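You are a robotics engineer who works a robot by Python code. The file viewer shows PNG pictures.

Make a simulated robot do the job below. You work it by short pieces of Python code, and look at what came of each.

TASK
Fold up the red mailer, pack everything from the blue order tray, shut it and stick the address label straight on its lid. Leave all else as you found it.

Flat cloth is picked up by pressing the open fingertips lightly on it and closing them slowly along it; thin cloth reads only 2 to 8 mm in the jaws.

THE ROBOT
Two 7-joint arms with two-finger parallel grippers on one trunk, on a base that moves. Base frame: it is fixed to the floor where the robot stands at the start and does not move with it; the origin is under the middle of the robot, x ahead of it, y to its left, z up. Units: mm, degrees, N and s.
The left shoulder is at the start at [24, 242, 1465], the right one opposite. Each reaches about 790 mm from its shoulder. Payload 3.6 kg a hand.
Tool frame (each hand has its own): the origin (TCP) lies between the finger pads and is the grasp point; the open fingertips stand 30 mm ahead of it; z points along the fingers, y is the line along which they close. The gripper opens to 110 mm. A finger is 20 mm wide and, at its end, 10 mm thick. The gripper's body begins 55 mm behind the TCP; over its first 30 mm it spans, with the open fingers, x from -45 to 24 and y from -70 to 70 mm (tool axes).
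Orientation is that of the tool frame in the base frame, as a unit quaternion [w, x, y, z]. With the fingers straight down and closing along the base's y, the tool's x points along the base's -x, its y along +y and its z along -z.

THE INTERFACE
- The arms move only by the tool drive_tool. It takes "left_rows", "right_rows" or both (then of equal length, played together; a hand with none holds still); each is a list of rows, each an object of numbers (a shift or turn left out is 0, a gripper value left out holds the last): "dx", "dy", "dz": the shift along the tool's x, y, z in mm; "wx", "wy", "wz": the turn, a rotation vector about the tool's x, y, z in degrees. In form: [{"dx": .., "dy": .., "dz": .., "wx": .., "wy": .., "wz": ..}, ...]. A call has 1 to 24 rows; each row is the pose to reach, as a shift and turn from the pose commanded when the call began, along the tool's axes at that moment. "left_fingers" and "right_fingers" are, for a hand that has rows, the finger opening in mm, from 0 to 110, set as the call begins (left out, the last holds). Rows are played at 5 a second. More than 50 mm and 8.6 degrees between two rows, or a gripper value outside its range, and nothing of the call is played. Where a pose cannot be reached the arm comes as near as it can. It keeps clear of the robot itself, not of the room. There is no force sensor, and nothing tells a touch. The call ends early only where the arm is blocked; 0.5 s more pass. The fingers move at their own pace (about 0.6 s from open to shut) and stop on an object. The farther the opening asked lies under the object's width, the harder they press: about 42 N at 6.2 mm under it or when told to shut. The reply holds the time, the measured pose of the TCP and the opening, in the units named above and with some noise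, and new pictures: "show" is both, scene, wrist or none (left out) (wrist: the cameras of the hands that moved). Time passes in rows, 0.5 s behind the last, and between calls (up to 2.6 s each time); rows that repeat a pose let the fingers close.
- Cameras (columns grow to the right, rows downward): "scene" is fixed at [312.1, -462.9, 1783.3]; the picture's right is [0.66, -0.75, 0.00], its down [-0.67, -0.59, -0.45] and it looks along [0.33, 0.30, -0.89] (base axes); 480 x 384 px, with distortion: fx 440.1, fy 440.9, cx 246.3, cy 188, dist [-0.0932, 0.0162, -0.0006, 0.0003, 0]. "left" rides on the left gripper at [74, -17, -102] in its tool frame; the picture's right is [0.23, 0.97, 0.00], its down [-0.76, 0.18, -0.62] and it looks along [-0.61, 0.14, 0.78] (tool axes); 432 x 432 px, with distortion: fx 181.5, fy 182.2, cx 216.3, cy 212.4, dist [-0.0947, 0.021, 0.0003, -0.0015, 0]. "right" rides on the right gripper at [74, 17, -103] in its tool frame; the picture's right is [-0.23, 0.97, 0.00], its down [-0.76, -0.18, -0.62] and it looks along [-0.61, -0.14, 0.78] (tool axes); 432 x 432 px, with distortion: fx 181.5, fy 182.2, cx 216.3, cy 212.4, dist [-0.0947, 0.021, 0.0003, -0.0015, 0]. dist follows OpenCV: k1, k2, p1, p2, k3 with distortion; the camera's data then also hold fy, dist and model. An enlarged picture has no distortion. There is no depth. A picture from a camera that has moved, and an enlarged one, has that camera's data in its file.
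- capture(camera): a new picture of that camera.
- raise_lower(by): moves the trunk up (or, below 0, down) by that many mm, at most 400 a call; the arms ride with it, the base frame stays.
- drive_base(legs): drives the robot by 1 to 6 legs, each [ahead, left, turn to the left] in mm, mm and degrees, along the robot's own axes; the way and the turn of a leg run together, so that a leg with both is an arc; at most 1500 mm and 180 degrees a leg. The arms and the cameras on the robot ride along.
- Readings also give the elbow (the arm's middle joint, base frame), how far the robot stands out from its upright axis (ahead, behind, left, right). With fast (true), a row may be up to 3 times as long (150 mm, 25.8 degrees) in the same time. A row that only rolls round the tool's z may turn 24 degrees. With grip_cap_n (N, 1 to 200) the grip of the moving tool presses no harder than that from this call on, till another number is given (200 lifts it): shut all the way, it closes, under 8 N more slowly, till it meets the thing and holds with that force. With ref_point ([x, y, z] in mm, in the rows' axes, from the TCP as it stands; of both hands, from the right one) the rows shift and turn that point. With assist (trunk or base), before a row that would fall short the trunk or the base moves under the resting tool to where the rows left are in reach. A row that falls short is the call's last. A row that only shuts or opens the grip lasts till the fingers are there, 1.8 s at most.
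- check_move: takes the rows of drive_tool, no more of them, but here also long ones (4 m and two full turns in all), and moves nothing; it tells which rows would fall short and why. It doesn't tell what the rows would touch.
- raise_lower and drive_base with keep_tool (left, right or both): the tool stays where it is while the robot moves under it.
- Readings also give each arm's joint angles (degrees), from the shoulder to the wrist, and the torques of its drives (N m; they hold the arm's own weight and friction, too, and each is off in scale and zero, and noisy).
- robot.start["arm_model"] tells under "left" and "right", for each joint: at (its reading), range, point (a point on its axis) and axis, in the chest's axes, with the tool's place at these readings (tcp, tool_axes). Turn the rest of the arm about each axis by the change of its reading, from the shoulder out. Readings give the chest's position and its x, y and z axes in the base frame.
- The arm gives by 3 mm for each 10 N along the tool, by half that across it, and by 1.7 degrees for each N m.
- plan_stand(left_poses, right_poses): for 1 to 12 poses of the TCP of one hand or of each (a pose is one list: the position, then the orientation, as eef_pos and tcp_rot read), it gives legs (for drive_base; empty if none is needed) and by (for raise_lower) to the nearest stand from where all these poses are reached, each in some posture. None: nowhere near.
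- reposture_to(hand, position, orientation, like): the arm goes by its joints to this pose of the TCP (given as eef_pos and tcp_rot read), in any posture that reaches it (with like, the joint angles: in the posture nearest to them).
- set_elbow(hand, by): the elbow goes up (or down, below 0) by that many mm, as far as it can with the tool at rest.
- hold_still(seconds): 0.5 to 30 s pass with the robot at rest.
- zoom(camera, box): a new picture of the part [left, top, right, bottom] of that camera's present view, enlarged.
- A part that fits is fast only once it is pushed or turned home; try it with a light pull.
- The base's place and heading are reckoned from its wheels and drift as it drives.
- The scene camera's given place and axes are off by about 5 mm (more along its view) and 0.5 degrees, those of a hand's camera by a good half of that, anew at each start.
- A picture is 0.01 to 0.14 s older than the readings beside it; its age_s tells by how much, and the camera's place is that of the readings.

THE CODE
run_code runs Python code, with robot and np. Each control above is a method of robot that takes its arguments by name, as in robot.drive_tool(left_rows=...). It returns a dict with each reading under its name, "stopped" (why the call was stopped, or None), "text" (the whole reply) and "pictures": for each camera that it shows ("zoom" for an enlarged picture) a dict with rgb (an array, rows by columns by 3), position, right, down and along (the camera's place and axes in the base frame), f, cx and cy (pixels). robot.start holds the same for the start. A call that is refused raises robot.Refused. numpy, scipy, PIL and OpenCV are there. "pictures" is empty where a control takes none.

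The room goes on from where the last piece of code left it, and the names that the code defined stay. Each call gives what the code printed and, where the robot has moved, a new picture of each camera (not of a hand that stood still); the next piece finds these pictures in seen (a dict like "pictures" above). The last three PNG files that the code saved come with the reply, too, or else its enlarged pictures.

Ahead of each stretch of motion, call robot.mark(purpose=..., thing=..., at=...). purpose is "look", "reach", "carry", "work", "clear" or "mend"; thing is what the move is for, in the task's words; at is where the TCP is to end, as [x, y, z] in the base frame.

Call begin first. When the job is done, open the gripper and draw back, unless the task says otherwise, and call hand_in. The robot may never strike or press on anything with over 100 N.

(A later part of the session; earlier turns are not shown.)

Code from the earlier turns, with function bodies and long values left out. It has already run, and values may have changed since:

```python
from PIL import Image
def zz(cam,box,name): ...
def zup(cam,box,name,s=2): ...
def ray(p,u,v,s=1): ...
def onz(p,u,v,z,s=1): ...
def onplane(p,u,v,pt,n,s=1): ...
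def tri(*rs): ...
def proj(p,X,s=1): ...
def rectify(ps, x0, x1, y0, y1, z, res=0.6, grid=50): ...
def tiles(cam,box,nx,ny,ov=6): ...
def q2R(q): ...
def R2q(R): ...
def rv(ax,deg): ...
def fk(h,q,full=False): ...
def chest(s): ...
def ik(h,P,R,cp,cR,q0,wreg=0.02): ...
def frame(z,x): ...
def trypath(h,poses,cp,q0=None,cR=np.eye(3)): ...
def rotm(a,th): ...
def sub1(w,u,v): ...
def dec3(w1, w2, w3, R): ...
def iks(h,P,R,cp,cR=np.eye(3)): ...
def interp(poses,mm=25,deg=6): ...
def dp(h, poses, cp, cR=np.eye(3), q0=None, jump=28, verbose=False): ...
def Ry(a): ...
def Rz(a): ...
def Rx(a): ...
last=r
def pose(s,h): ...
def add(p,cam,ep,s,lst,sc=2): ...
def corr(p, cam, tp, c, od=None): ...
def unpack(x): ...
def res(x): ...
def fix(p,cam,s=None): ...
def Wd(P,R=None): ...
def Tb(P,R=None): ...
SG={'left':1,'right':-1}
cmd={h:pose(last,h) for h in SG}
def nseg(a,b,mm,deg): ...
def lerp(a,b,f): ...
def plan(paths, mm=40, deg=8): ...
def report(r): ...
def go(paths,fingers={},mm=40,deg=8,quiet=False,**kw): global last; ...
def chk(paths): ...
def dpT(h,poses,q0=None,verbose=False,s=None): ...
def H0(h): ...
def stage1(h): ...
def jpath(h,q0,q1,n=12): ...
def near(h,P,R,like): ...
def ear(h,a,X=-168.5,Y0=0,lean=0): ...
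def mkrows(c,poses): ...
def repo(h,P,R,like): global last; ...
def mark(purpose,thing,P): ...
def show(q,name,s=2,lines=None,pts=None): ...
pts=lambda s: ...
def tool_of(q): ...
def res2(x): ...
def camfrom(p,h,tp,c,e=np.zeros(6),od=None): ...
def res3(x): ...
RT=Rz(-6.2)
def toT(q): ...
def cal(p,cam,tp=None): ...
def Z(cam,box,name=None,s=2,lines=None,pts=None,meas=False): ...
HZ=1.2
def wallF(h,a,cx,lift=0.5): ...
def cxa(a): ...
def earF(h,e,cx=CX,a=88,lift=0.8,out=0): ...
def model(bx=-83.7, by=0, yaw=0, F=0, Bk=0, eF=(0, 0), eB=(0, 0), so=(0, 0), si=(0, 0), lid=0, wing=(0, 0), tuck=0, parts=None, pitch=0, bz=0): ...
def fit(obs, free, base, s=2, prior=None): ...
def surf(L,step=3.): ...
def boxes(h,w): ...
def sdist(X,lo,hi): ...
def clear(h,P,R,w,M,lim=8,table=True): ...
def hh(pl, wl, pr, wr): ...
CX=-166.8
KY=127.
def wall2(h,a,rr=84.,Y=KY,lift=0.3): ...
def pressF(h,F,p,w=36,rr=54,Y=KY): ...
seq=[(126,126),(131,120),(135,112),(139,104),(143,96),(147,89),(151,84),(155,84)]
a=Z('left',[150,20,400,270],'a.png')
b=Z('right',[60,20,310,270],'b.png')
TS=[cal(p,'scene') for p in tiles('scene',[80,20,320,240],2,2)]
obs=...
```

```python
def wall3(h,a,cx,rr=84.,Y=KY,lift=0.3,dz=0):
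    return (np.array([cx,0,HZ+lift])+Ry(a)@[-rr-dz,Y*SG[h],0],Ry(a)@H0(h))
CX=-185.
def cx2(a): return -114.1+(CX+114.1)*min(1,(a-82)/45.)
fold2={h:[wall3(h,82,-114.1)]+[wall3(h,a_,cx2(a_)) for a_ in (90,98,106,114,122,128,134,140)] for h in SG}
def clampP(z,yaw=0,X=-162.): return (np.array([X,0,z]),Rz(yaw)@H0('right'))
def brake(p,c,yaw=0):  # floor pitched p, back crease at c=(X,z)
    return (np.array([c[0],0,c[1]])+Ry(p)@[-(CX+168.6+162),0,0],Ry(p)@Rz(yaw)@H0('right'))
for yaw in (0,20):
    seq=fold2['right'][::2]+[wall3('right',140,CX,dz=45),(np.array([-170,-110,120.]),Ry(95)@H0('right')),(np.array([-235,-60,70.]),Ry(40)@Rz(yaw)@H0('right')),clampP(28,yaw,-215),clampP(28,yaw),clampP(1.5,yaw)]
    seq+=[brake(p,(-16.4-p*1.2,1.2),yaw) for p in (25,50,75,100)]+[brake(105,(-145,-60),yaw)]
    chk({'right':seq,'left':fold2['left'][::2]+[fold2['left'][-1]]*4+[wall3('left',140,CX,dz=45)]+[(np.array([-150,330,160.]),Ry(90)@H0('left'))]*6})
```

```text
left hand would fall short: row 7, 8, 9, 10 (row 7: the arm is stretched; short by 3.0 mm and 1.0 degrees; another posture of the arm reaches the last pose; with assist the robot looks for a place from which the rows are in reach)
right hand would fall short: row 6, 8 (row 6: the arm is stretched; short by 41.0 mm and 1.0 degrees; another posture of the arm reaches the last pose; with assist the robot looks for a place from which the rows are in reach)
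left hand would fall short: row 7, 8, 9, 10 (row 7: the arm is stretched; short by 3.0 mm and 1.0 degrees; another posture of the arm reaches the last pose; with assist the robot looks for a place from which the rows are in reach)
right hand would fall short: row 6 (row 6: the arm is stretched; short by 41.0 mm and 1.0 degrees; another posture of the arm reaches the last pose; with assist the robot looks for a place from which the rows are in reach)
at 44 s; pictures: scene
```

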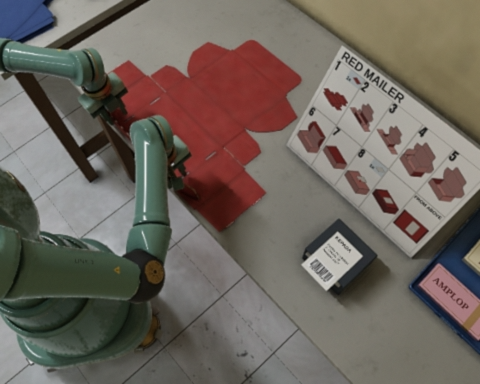

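```python
CX=-187.; FF=136
def cx2(a): return -114.1+(CX+114.1)*min(1,(a-82)/45.)
fold2={h:[wall3(h,a_,cx2(a_)) for a_ in (86,93,101,109,117,125,132,FF)] for h in SG}
def swing(h,F,p,off=4,w=36,rr=56,Y=KY):
    Pc=np.array([CX,Y*SG[h],HZ])+Ry(F)@[-rr,0,-1.2-off]
    return (Pc-Ry(p)@[30,0,-w/2],Ry(p)@H0(h))
YAW=20; CY=-20.
def clampP(z,X=-162.): return (np.array([X,CY,z]),Rz(YAW)@H0('right'))
offR=[swing('right',FF,FF-6,6),swing('right',FF,110,6),swing('right',FF,92,14),(np.array([-205,-110,95.]),Ry(72)@H0('right')),(np.array([-235,-70,65.]),Ry(36)@Rz(YAW)@H0('right')),(np.array([-222,-40,33.]),Ry(5)@Rz(YAW)@H0('right')),clampP(28)]
chk({'right':fold2['right']+offR,'left':fold2['left']+[fold2['left'][-1]]*len(offR)})
M=model(bx=CX+84.3,F=FF,eF=(3,3),parts=['front','eF','out','floor'])
for i,p in enumerate(interp(offR,20,12)): print(i,p[0],clear('right',*p,36 if i<6 else 68,M),hh(fold2['left'][-1],3,p,68)[0])
mark('work','red mailer: front wall',fold2['left'][-1][0])
r=go({h:[wall3(h,81,-114.1)] for h in SG},mm=20)
r=go({h:[wall3(h,81,-114.1)] for h in SG},fingers={'left':0,'right':0})
r=go(fold2,mm=30,deg=8.4)
c=Z('scene',[40,60,260,236],'c.png',lines=model(bx=CX+84.3,F=FF,parts=['front','eF','floor','out']).values())
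```

```text
every row is in reach
0 [-118.6 -127.    56.7] [('tip+', 'front', 6.0), ('tip+', 'eFR', 6.0)] 164.0
1 [-121.6 -127.    62. ] [('tip+', 'front', 6.1), ('tip+', 'eFR', 6.2)] 164.0
2 [-124.5 -127.    67.3] [('tip+', 'front', 6.0), ('tip+', 'eFR', 6.0)] 164.0
3 [-131.4 -127.    73.9] [] 164.0
4 [-138.2 -127.    80.4] [('tip-', 'front', 5.7), ('tip-', 'eFR', 7.2)] 165.2
5 [-154.9 -122.8   84. ] [('tip-', 'front', -3.5), ('tip-', 'eFR', -2.6)] 164.4
6 [-171.6 -118.5   87.7] [('tip-', 'front', 4.0), ('tip-', 'eFR', 5.3)] 166.7
7 [-188.3 -114.2   91.3] [] 171.9
8 [-205. -110.   95.] [] 179.9
9 [-212.5 -100.    87.5] [] 181.7
10 [-220.  -90.   80.] [] 172.4
11 [-227.5  -80.    72.5] [] 165.3
12 [-235.  -70.   65.] [] 161.0
13 [-230.7  -60.    54.3] [] 153.6
14 [-226.3  -50.    43.7] [] 147.6
15 [-222.  -40.   33.] [('tip+', 'floor', 6.9), ('tip+', 'front', 6.9)] 143.2
16 [-207.   -35.    31.8] [('tip+', 'floor', 3.6), ('tip+', 'front', 3.6)] 131.2
17 [-192.   -30.    30.5] [('tip+', 'floor', 3.7), ('fin+', 'floor', 3.8), ('tip+', 'front', 3.7), ('fin+', 'front', 3.9)] 119.8
18 [-177.   -25.    29.2] [('tip+', 'floor', 4.8), ('fin+', 'floor', 4.5), ('fin+', 'front', 4.5)] 109.4
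19 [-162.  -20.   28.] [('tip+', 'floor', 6.0), ('fin+', 'floor', 6.0), ('fin+', 'front', 6.0), ('tip-', 'front', 3.3)] 99.7
rows 2 t 44.9
left [-128.   129.1   83.6] err [-0.8  2.1 -0.9] 0.2deg grip 35.5 q [  40.   29.  -62.  106.   73. -112.    8.] tq [15.9  0.3  4.   3.6 -0.2 -0.1 -0. ]
right [-127.3 -127.7   83.7] err [-0.  -0.7 -0.8] 0.1deg grip 35.7 q [  36.   28.  -57.  106.   72. -116.    6.] tq [10.5  0.4  2.2  2.1 -0.1 -0.2 -0.1]
rows 1 t 46.8
left [-128.3  129.1   84.1] err [-1.1  2.1 -0.4] 0.2deg grip 2.9 q [  40.   29.  -62.  106.   73. -112.    8.] tq [14.1  0.4  3.5  3.5  0.1 -0.   0. ]
right [-128.2 -126.4   83.3] err [-1.   0.6 -1.2] 0.2deg grip 2.6 q [  36.   28.  -57.  106.   72. -116.    6.] tq [ 9.9  0.9  2.2  1.8 -0.2 -0.2 -0. ]
rows 8 t 48.9
left [-127.2  129.2   59.5] err [-0.6  2.2 -0.4] 0.5deg grip 3.0 q [  58.    4.  -69.   36.  134. -142.   -4.] tq [18.2 -1.4  1.8  2.8  0.2  0.  -0. ]
right [-126.2 -127.3   61.2] err [ 0.4 -0.3  1.3] 0.3deg grip 2.7 q [  57.    5.  -65.   37.  132. -145.   -2.] tq [13.5 -2.   1.   0.7  0.1  0.2 -0.1]
at 49 s; pictures: scene, right, left, c.png
```

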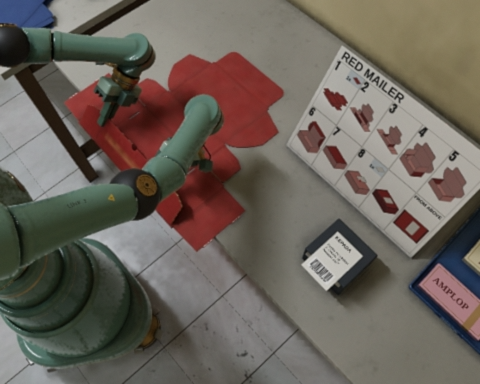

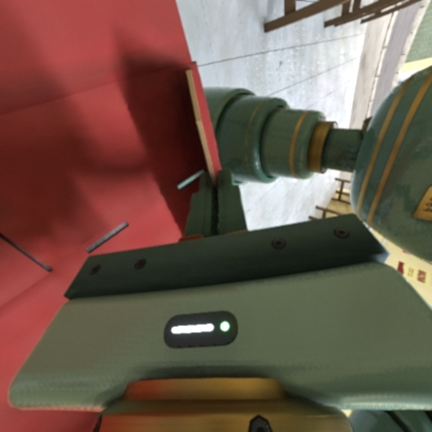

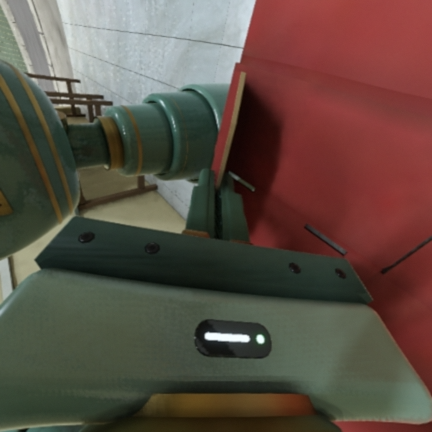

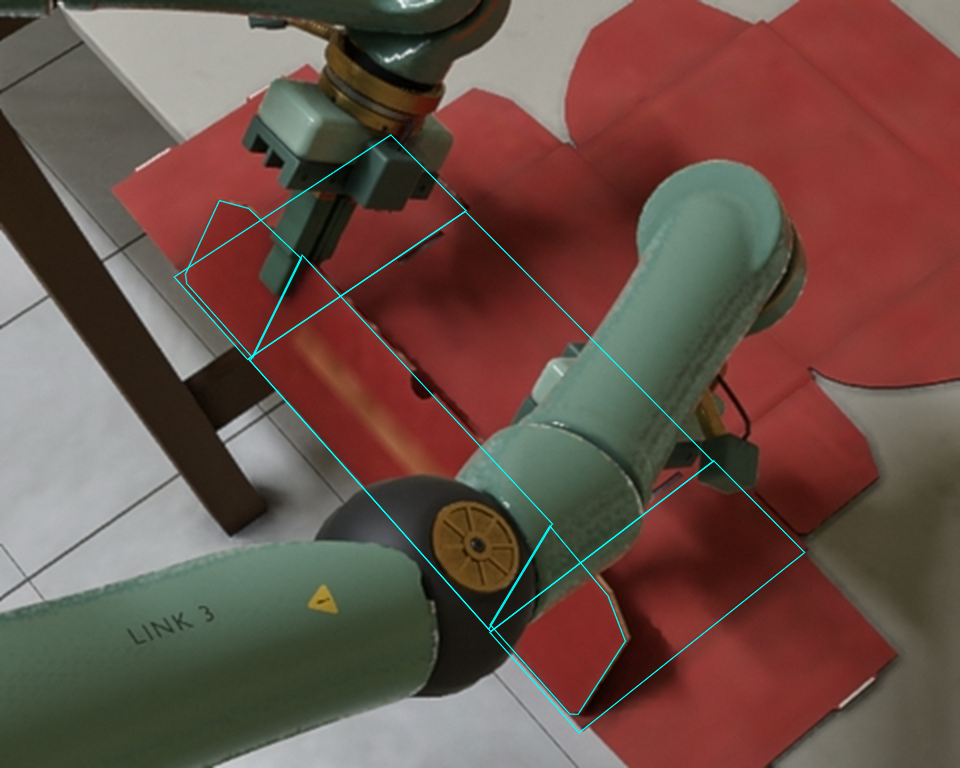

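```python
off1=[swing('right',FF,FF-6,6),swing('right',FF,110,6),swing('right',FF,94,14),(np.array([-155,-122,102.]),Ry(84)@H0('right'))]
off2=[(np.array([-205,-105,100.]),Ry(66)@H0('right')),(np.array([-238,-70,62.]),Ry(33)@Rz(YAW)@H0('right')),(np.array([-226,-42,31.]),Ry(3)@Rz(YAW)@H0('right')),clampP(28)]
for i,p in enumerate(interp(off1,12,12)): print(i,p[0],clear('right',*p,36,M,5))
for i,p in enumerate(interp(off1[-1:]+off2,20,12)): print(i,p[0],clear('right',*p,72,M,5))
chk({'right':off1+off2})
mark('reach','red mailer: front fold',clampP(28)[0])
r=go({'right':off1},fingers={'right':36},mm=30,deg=8.4)
r=go({'right':off2},fingers={'right':72},mm=30,deg=8.4)
b=Z('right',[110,80,320,290],'b.png',lines=M.values())
```

```text
0 [-118.6 -127.    56.7] []
1 [-121.6 -127.    62. ] []
2 [-124.5 -127.    67.3] []
3 [-130.9 -127.    73.5] []
4 [-137.2 -127.    79.7] []
5 [-143.2 -125.3   87.1] [('tip-', 'front', 1.2), ('tip-', 'eFR', 2.8)]
6 [-149.1 -123.7   94.6] []
7 [-155. -122.  102.] []
0 [-155. -122.  102.] []
1 [-171.7 -116.3  101.3] []
2 [-188.3 -110.7  100.7] []
3 [-205. -105.  100.] []
4 [-213.2  -96.2   90.5] []
5 [-221.5  -87.5   81. ] []
6 [-229.8  -78.8   71.5] []
7 [-238.  -70.   62.] []
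8 [-234.   -60.7   51.7] []
9 [-230.   -51.3   41.3] []
10 [-226.  -42.   31.] []
11 [-210.   -36.5   30.2] []
12 [-194.   -31.    29.5] []
13 [-178.   -25.5   28.8] []
14 [-162.  -20.   28.] []
every row is in reach
rows 8 t 50.9
left [-127.4  128.7   61.1] err [-0.9  1.7  1.2] 0.2deg grip 3.0 q [  58.    4.  -69.   36.  134. -142.   -3.] tq [19.7 -1.4  1.7  1.9  0.1  0.   0. ]
right [-154.3 -121.8  102.1] err [0.7 0.2 0.1] 0.2deg grip 36.0 q [  39.   30.  -61.  112.   81. -121.   16.] tq [10.3  0.6  2.4  1.9 -0.1 -0.2 -0.1]
rows 15 t 54.4
left [-127.5  128.6   61.2] err [-1.   1.6  1.3] 0.2deg grip 3.0 q [  58.    4.  -69.   36.  134. -142.   -3.] tq [18.8 -0.8  2.1  2.5  0.1  0.1 -0.1]
right [-162.   -20.2   26.8] err [ 0.  -0.2 -1.2] 0.1deg grip 71.8 q [ 24.  20. -92.  78. -63. -77.  56.] tq [ 5.5 -1.   0.7  2.3 -0.9 -0.7 -0.1]
at 54 s; pictures: scene, right, b.png
```

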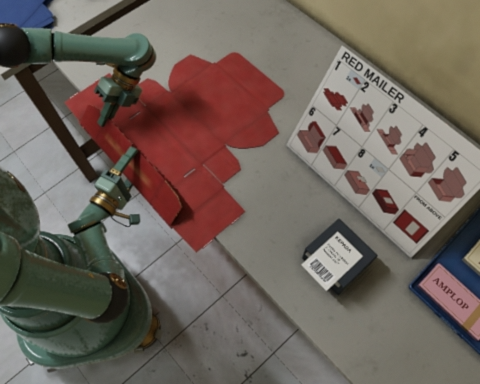

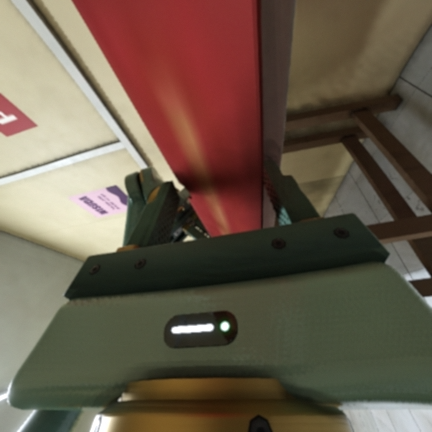

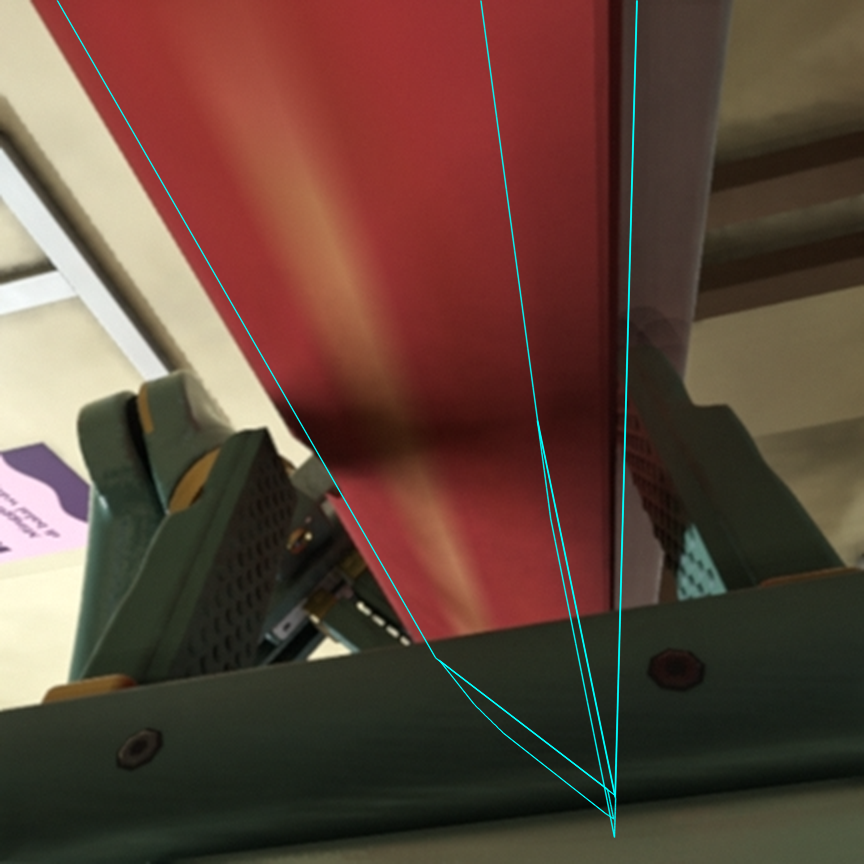

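```python
mark('work','red mailer: front fold',clampP(2)[0])
r=go({'right':[clampP(30)]},fingers={'right':57},grip_cap_n=8)
offL=[swing('left',FF,FF-6,6,Y=135),swing('left',FF,110,8,Y=150),swing('left',FF,92,22,Y=170),(np.array([-150,240,125.]),Ry(85)@H0('left')),(np.array([-190,365,125.]),Ry(80)@H0('left'))]
for i,p in enumerate(interp(offL,20,12)): print(i,p[0],clear('left',*p,36,M,5))
mark('clear','red mailer: front wall',offL[-1][0])
r=go({'left':offL},fingers={'left':36},mm=40,deg=8.4)
b=Z('right',[110,80,320,290],'b.png',lines=M.values())
```

```text
rows 1 t 55.5
left [-127.4  128.6   61.1] err [-0.9  1.6  1.2] 0.3deg grip 3.0 q [  58.    4.  -69.   36.  134. -142.   -3.] tq [18.9 -1.   1.8  2.3  0.2  0.   0. ]
right [-163.2  -19.8   30.5] err [-1.2  0.2  0.5] 0.1deg grip 58.9 q [ 24.  20. -92.  78. -63. -77.  55.] tq [ 5.7 -0.5  0.8  2.3 -0.6 -0.6 -0.1]
0 [-118.6  135.    56.7] []
1 [-122.3  142.5   62.7] []
2 [-125.9  150.    68.8] []
3 [-134.9  160.    77.4] []
4 [-143.8  170.    86.1] [('tip+', 'eFL', 2.1)]
5 [-145.   184.    93.9] []
6 [-146.3  198.   101.7] []
7 [-147.5  212.   109.5] []
8 [-148.8  226.   117.2] []
9 [-150.  240.  125.] []
10 [-155.7  257.9  125. ] []
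11 [-161.4  275.7  125. ] []
12 [-167.1  293.6  125. ] []
13 [-172.9  311.4  125. ] []
14 [-178.6  329.3  125. ] []
15 [-184.3  347.1  125. ] []
16 [-190.  365.  125.] []
rows 14 t 59.1
left [-191.7  366.6  124.7] err [-1.7  1.6 -0.3] 0.2deg grip 36.1 q [ 23.  75. -46. 123.  78. -82. -19.] tq [10.1  6.4  4.8  2.1 -0.2 -0.   0.1]
right [-163.3  -20.2   31. ] err [-1.3 -0.2  1. ] 0.4deg grip 58.0 q [ 24.  20. -92.  78. -63. -77.  56.] tq [ 5.3 -0.5  0.7  1.6 -0.5 -0.7 -0. ]
at 59 s; pictures: scene, right, left, b.png
```

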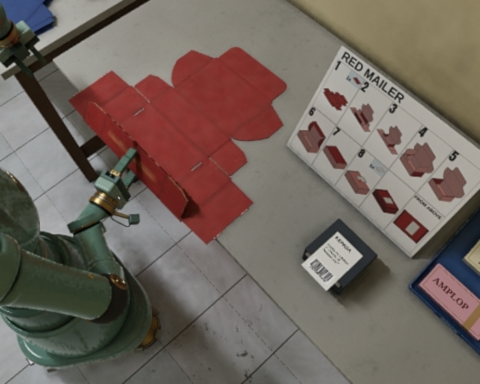

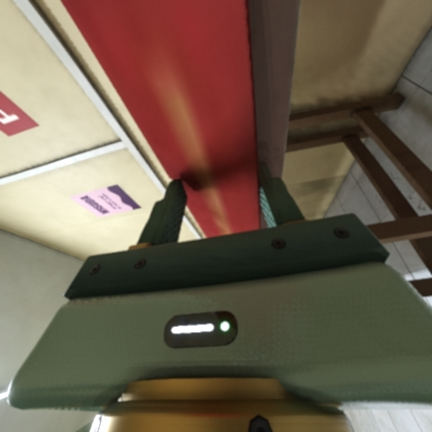

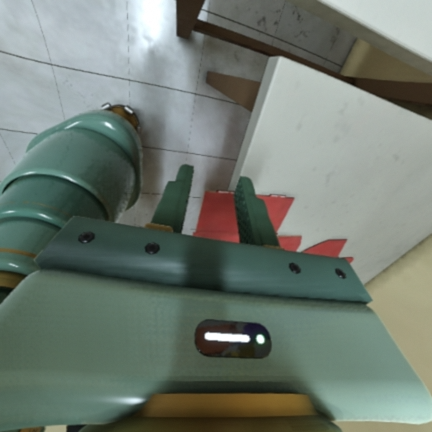

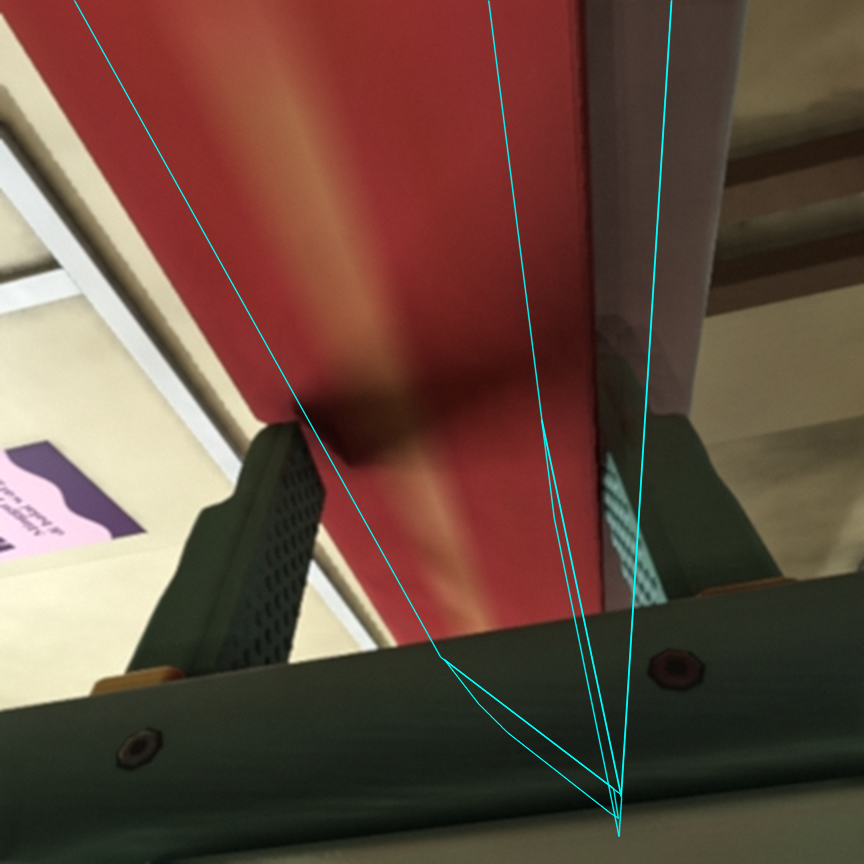

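```python
TS=[cal(p,'scene') for p in tiles('scene',[60,30,320,250],2,2)]
Image.fromarray(rectify(TS,-220,360,-320,320,2.4,0.6,50)).save('a.png')
c=Z('scene',[60,80,240,224],'c.png')
```

```text
at 59 s; pictures: a.png, c.png
```

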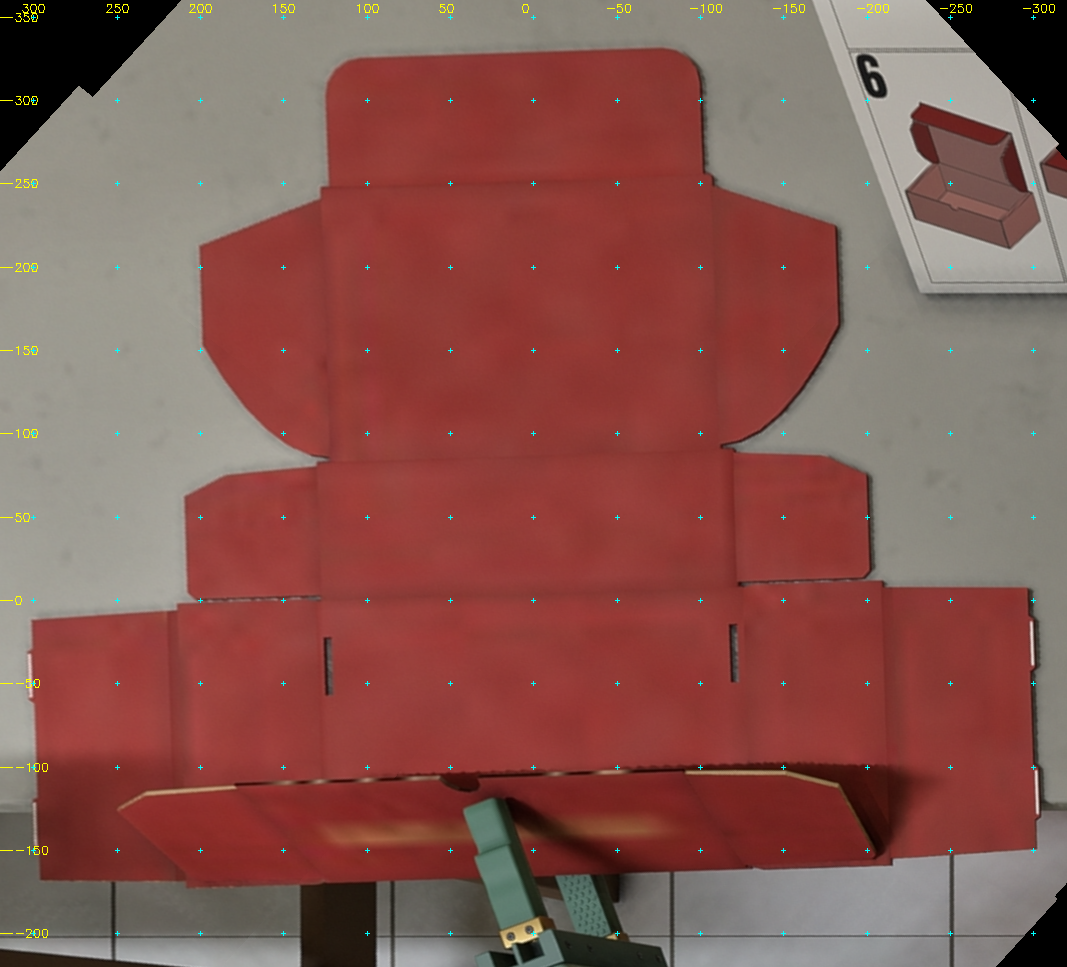

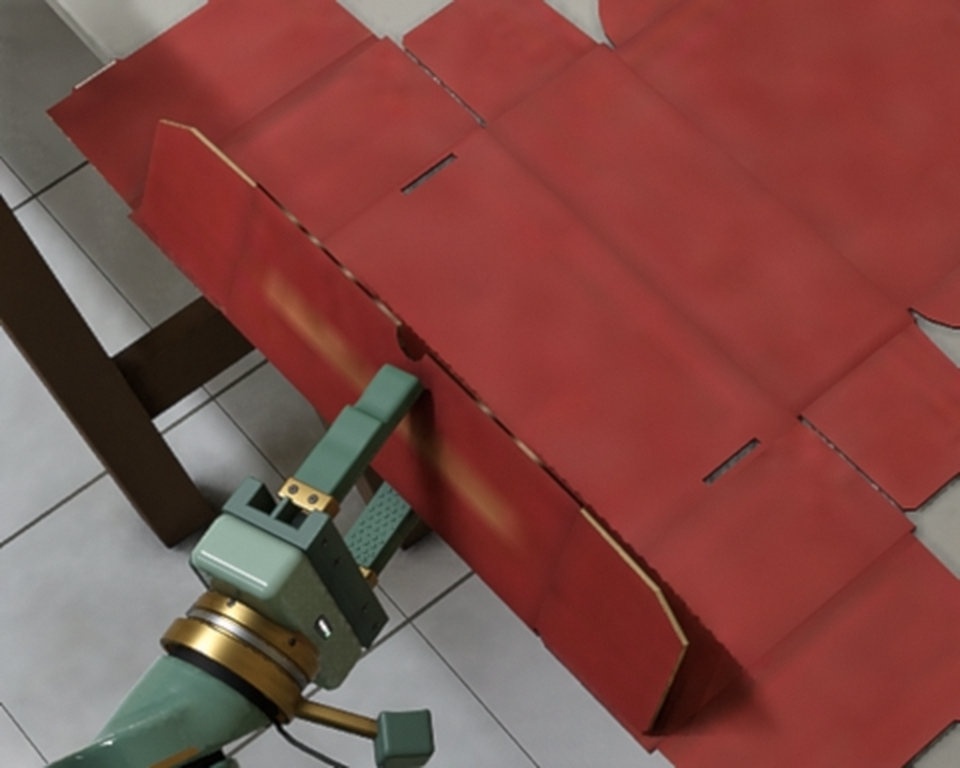

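```python
obs=[(c,'eFR',3,685,645),(c,'eFL',3,163,121),(c,'front',2,583,511),(c,'front',3,540,634),(c,'outR',2,915,529),(c,'outL',2,387,37),(c,'inL',1,48,111),(c,'outR',1,654,751),(c,'outL',1,131,213)]
obs=[o for o in obs if o[1]!='front']+[(c,'front',1,583,511),(c,'front',2,255,184)]
kw=fit(obs,['bx','by','yaw','F','eF0','eF1'],dict(bx=-80,by=0,yaw=1.7,F=120,eF=(3,3)))
M=model(**kw,parts=['front','eF','out','floor'])
hold=[(np.array([-110,230,125.]),Ry(84)@H0('left')),(np.array([-40,105,90.]),Ry(88)@H0('left')),(np.array([-35,85,42.]),Ry(90)@H0('left'))]
for i,p in enumerate(interp([Tb(*cmd['left'])]+hold,25,12)): print(i,p[0],clear('left',*p,36,M,10),hh(p,36,Tb(*cmd['right']),58)[0])
chk({'left':hold})
```

```text
{'bx': -79.3, 'by': -0.7, 'yaw': 1.8, 'F': 121.3, 'eF0': 2.2, 'eF1': 1.1} res [ 0.  1. -0. -1.  2. -2.  1. -1.  0.  1. -2.  2. -1.  2. -3. -4.  1.  2.]
0 [-190.  365.  125.] [] 339.8
1 [-178.6  345.7  125. ] [] 322.5
2 [-167.1  326.4  125. ] [] 305.1
3 [-155.7  307.1  125. ] [] 286.6
4 [-144.3  287.9  125. ] [] 268.4
5 [-132.9  268.6  125. ] [] 250.4
6 [-121.4  249.3  125. ] [] 232.7
7 [-110.  230.  125.] [] 215.6
8 [-98.3 209.2 119.2] [] 195.1
9 [-86.7 188.3 113.3] [] 175.8
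10 [-75.  167.5 107.5] [] 158.0
11 [-63.3 146.7 101.7] [] 142.3
12 [-51.7 125.8  95.8] [] 129.3
13 [-40. 105.  90.] [] 114.8
14 [-38.3  98.3  74. ] [] 101.4
15 [-36.7  91.7  58. ] [] 89.1
16 [-35.  85.  42.] [('tip+', 'floor', 9.6), ('tip-', 'floor', 9.6)] 78.5
every row is in reach
at 59 s; pictures: scene
```

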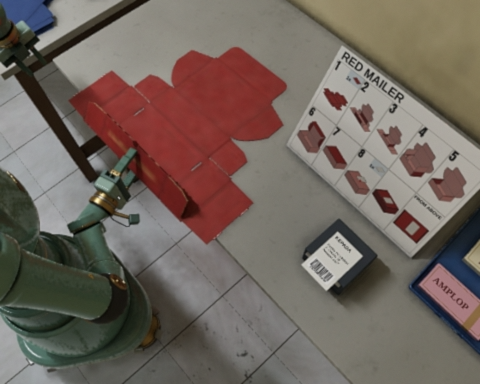

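```python
mark('reach','red mailer: floor panel',[-35,85,30])
r=go({'left':hold+[(np.array([-35,85,35.]),Ry(90)@H0('left')),(np.array([-35,85,29.8]),Ry(90)@H0('left'))]},mm=40,deg=8.4)
c=Z('scene',[60,60,260,220],'c.png',lines=M.values())
```

```text
rows 12 t 61.8
left [-36.3  86.3  32.8] err [-1.3  1.3  3. ] 0.3deg grip 36.0 q [  51.    9.  -63.   61.   75. -100.  -15.] tq [15.  -1.2  2.2  2.6  0.1  0.2  0. ]
right [-162.4  -20.3   28.3] err [-0.4 -0.3 -1.7] 0.4deg grip 58.0 q [ 24.  20. -92.  78. -63. -77.  56.] tq [ 5.6 -1.8  0.6  2.  -0.8 -0.5 -0. ]
at 62 s; pictures: scene, left, c.png
```

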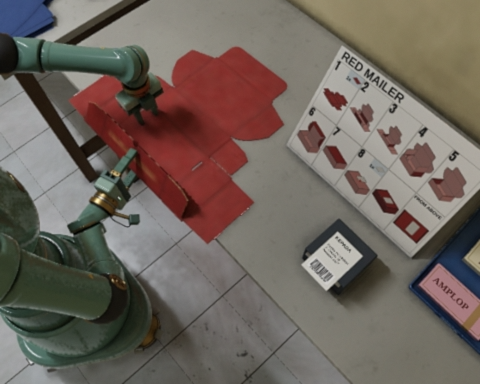

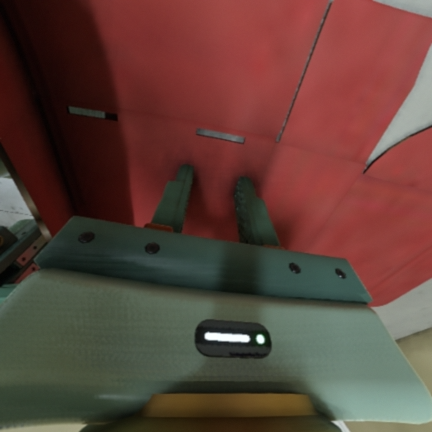

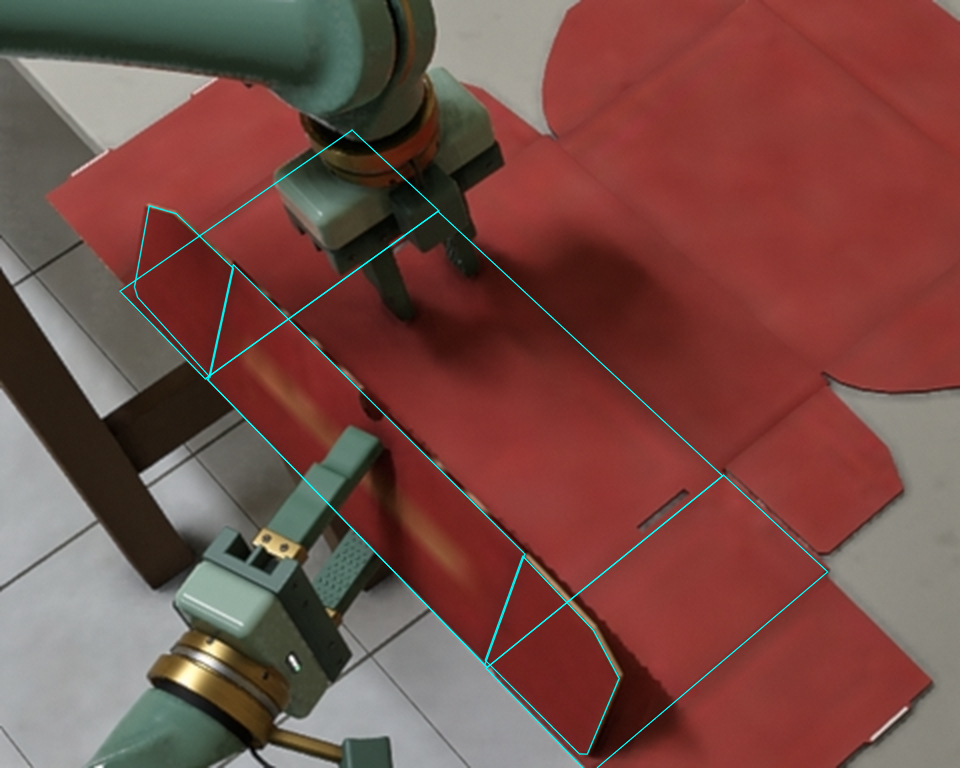

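```python
mark('work','red mailer: front fold',clampP(2.4,-160)[0])
r=go({'right':[clampP(2.4,-160)]},mm=8)
r=go({'right':[clampP(2.4,-160)]},fingers={'right':0},grip_cap_n=8)
a=Z('left',[0,20,260,280],'a.png',meas=True)
c=Z('scene',[60,80,240,224],'c.png')
```

```text
rows 4 t 63.0
left [-36.3  86.3  32.8] err [-1.3  1.3  3. ] 0.3deg grip 36.0 q [  51.    9.  -63.   61.   75. -100.  -15.] tq [15.2 -1.3  1.9  2.9  0.1  0.2  0.1]
right [-162.2  -19.7    4.3] err [-2.2  0.3  1.9] 1.0deg grip 58.1 q [ 24.  16. -93.  69. -65. -79.  63.] tq [ 5.2 -0.2  0.4 -0.1  1.2  0.8 -0. ]
rows 1 t 68.2
left [-36.3  86.3  32.7] err [-1.3  1.3  2.9] 0.3deg grip 36.0 q [  51.    9.  -63.   61.   75. -100.  -15.] tq [15.5 -1.4  2.   2.7  0.1  0.2  0. ]
right [-160.   -20.5    4.7] err [-0.  -0.5  2.3] 1.2deg grip 41.2 q [ 24.  16. -93.  69. -65. -78.  62.] tq [ 2.7  1.2 -0.7  0.1  1.4  1.3  0. ]
at 69 s; pictures: scene, right, a.png, c.png
```

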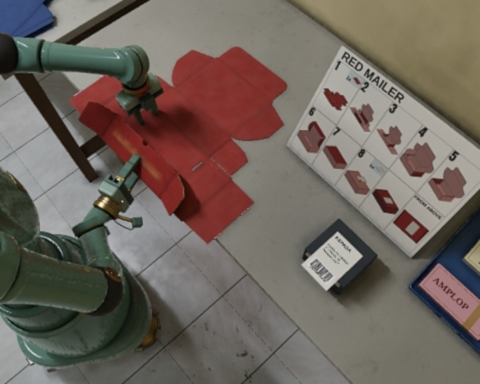

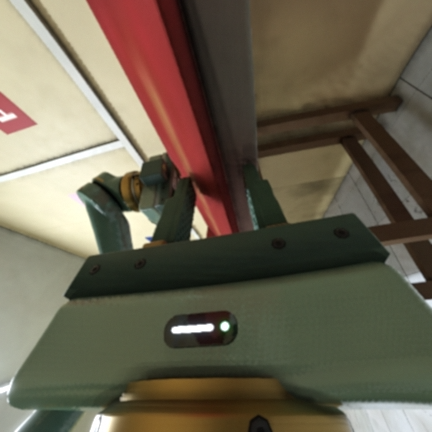

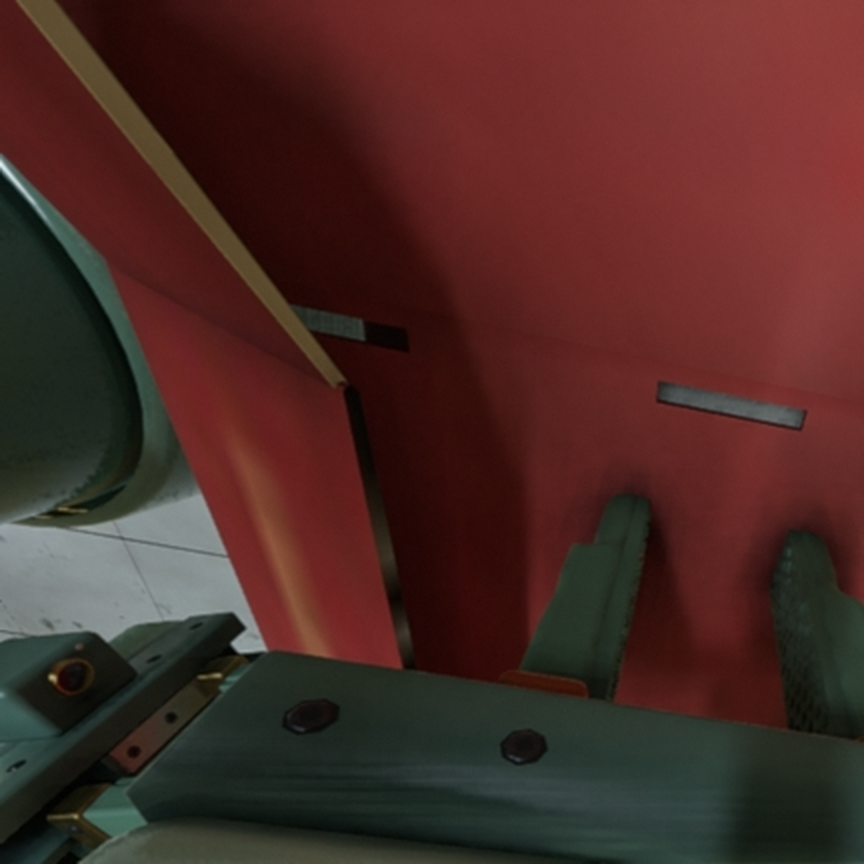

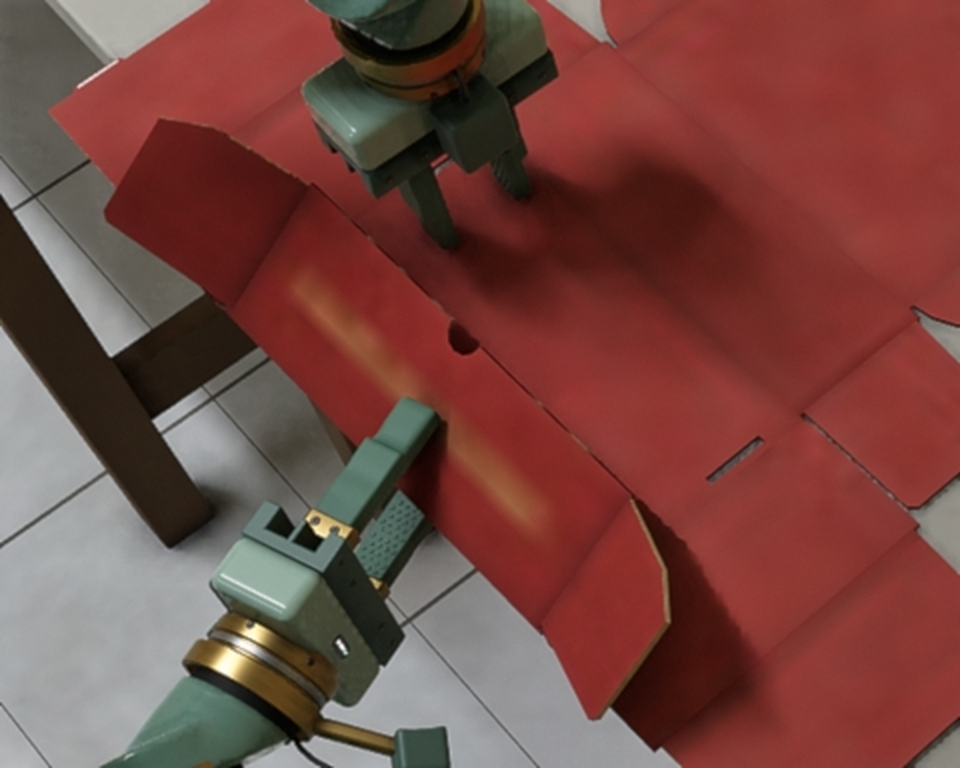

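```python
obs=[(c,'eFR',3,667,622),(c,'eFR',4,664,570),(c,'eFL',3,160,120),(c,'eFL',4,222,130),(c,'front',1,632,497),(c,'front',2,314,184),(c,'outR',2,919,527),(c,'inL',1,50,110),(c,'outR',1,658,749),(c,'eFR',1,590,718),(c,'eFL',1,108,220)]
kw=fit(obs,['bx','by','yaw','F','eF0','eF1'],dict(bx=-80,by=0,yaw=1.7,F=148,eF=(-30,-30)))
b=Z('right',[110,80,320,290],'b.png',meas=True)
```

```text
{'bx': -77.9, 'by': -1.1, 'yaw': 1.9, 'F': 146.2, 'eF0': -27.4, 'eF1': -28.3} res [ 0. -1.  1.  0.  2. -3. -6. -3.  3. -0.  1.  1.  1. -1.  0.  1. -2.  2. -1.  1.  1.  2.]
at 71 s; pictures: b.png
```

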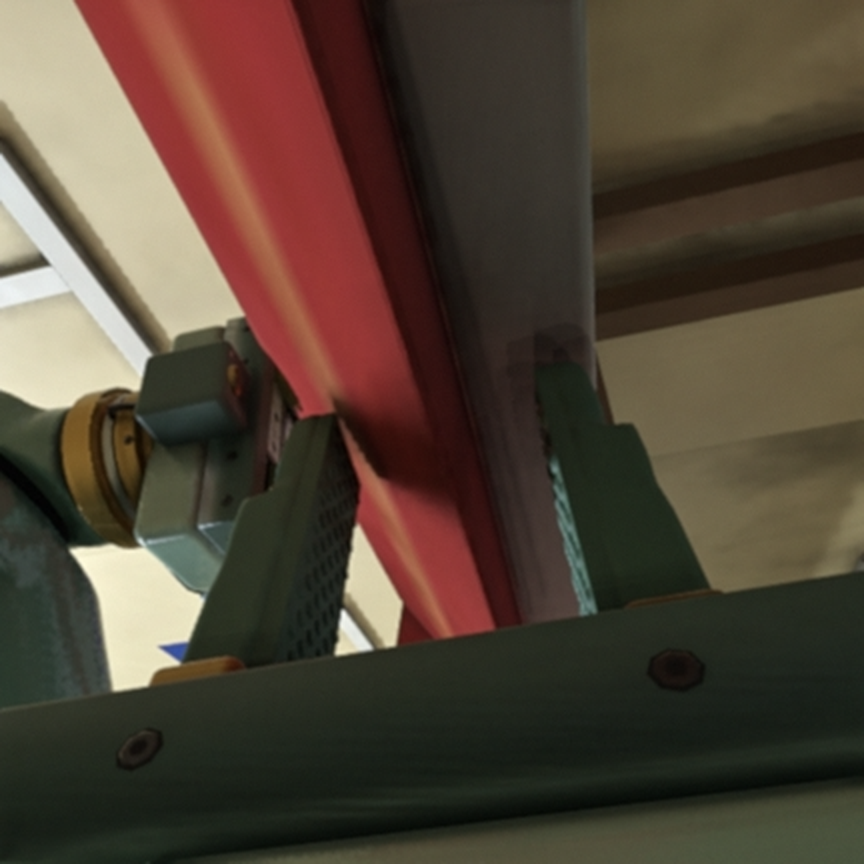

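```python
def wrench(h,r,tq0):
    cp,cR=chest(r); q=np.array(r[h+'_joint angles']); P,R,pts,axs=fk(h,q,True)
    tip=P+R@[0,0,30]
    J=np.array([RT.T@cR@np.cross(axs[i],tip-pts[i])/1000 for i in range(7)])
    d=np.array(r[h+'_joint torques'])-np.array(tq0)
    w=np.array([0.3,0.3,0.6,0.6,3,3,3]); F=-np.linalg.lstsq(J*w[:,None],d*w,rcond=None)[0]
    print('force on tip',F,'resid',d+J@F); return F
wrench('right',last,[5.5,-0.8,0.7,2.0,-0.75,-0.62,-0.05])
```

```text
force on tip [-2.3  0.3 11.8] resid [ 0.3 -0.8 -0.3  1.4  0.1 -0.   0.1]
at 71 s; pictures: none, as the robot has not moved
```

```python
mark('work','red mailer: front fold',clampP(2.4,-160)[0])
r=go({'right':[clampP(1.0,-160)]},fingers={'right':14},grip_cap_n=12)
wrench('right',last,[5.5,-0.8,0.7,2.0,-0.75,-0.62,-0.05])
c=Z('scene',[60,80,240,224],'c.png')
```

```text
rows 1 t 72.4
left [-36.3  86.3  32.8] err [-1.3  1.3  3. ] 0.3deg grip 36.0 q [  51.    9.  -63.   61.   75. -100.  -15.] tq [15.5 -1.6  1.9  2.5  0.1  0.2  0. ]
right [-159.4  -17.8    5.9] err [0.6 2.2 4.9] 1.4deg grip 36.0 q [ 24.  16. -93.  68. -66. -79.  63.] tq [ 0.3  1.  -1.4 -0.8  2.1  2.1  0.1]
force on tip [-2.5 -0.  16.7] resid [-0.4 -1.9 -0.1  1.7  0.2 -0.1  0.1]
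at 73 s; pictures: scene, right, c.png
```

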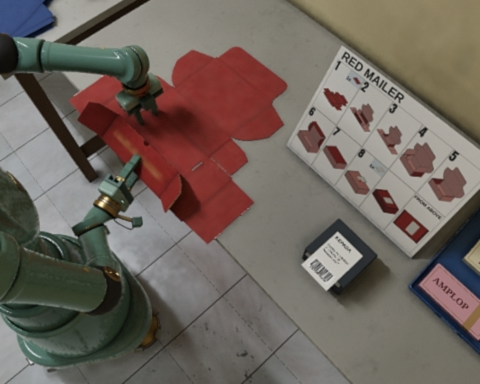

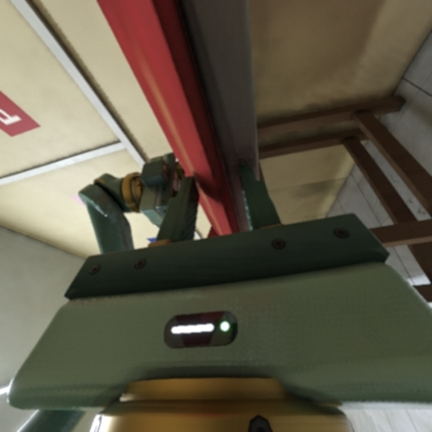

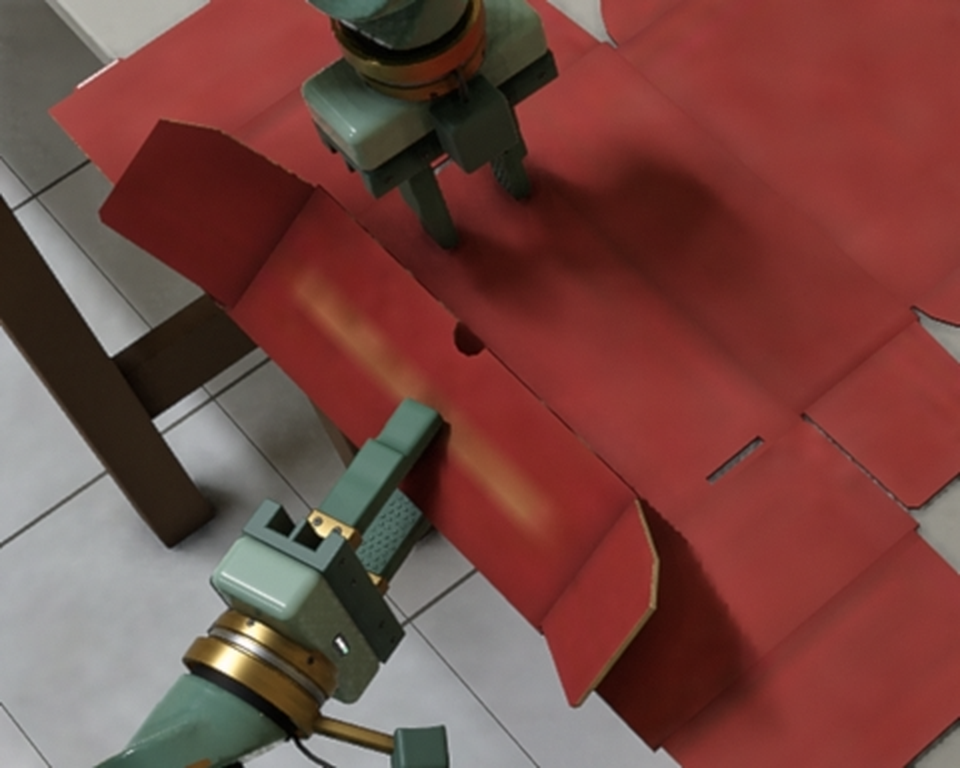

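```python
BX,BY,BYAW=-77.9,-1.1,1.9
def Bp(P,R=None):
    Q=np.array([BX,BY,0])+Rz(BYAW)@np.array(P,float); return Q if R is None else (Q,Rz(BYAW)@R)
rel=[(np.array([-175,-30,20.]),Rz(YAW)@H0('right')),(np.array([-215,-75,16.]),Rz(YAW)@H0('right')),(np.array([-240,-140,10.]),Rz(14)@H0('right'))]
preR=[(np.array([-238,-215,4.]),Rz(6)@H0('right')),(np.array([-220,-262,1.2]),Rz(BYAW)@H0('right')),(np.array([-205,-266,1.2]),Rz(BYAW)@H0('right')),(np.array([-200,-266,1.2]),Rz(BYAW)@H0('right'))]
preL=[(np.array([-50,130,110.]),Ry(86)@H0('left')),(np.array([-150,255,120.]),Ry(58)@H0('left')),(np.array([-215,268,50.]),Ry(25)@H0('left')),(np.array([-212,266,1.2]),Rz(BYAW)@H0('left'))]
M=model(bx=BX,by=BY,yaw=BYAW,F=77,eF=(-15,-15),parts=['front','eF','out','in'])
for p in interp(rel[-1:]+preR,25,12): print('R',p[0],clear('right',*p,50,M,8))
for p in interp([Tb(*cmd['left'])]+preL,25,12): print('L',p[0],clear('left',*p,45,M,8))
chk({'right':rel+preR,'left':[Tb(*cmd['left'])]*3+preL})
```

```text
R [-240. -140.   10.] []
R [-239.5 -158.8    8.5] []
R [-239.  -177.5    7. ] []
R [-238.5 -196.2    5.5] []
R [-238. -215.    4.] []
R [-232.  -230.7    3.1] []
R [-226.  -246.3    2.1] []
R [-220.  -262.     1.2] []
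R [-205.  -266.     1.2] []
R [-200.  -266.     1.2] []
L [-35.   85.   29.8] [('tip+', 'table', -0.2), ('tip-', 'table', -0.2)]
L [-38.7  96.2  49.8] []
L [-42.5 107.5  69.9] []
L [-46.2 118.8  89.9] []
L [-50. 130. 110.] []
L [-64.3 147.9 111.4] []
L [-78.6 165.7 112.9] []
L [-92.9 183.6 114.3] []
L [-107.1  201.4  115.7] []
L [-121.4  219.3  117.1] []
L [-135.7  237.1  118.6] []
L [-150.  255.  120.] []
L [-166.2  258.2  102.5] []
L [-182.5  261.5   85. ] []
L [-198.8  264.8   67.5] []
L [-215.  268.   50.] []
L [-214.   267.3   33.7] []
L [-213.   266.7   17.5] []
L [-212.   266.     1.2] []
every row is in reach
at 75 s; pictures: scene, right
```

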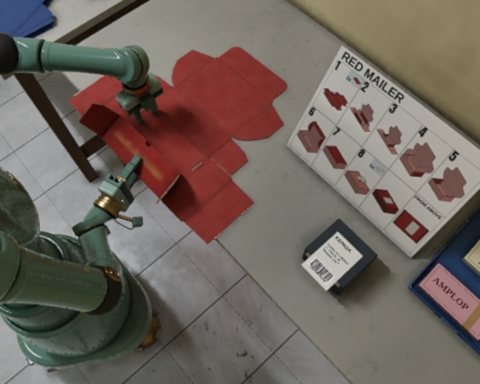

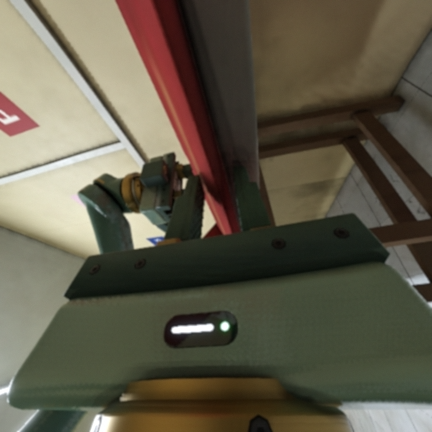

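```python
c=Z('scene',[60,80,240,224],'c.png'); b=Z('right',[110,80,320,290],'b.png',meas=True)
```

```text
at 77 s; pictures: c.png, b.png
```

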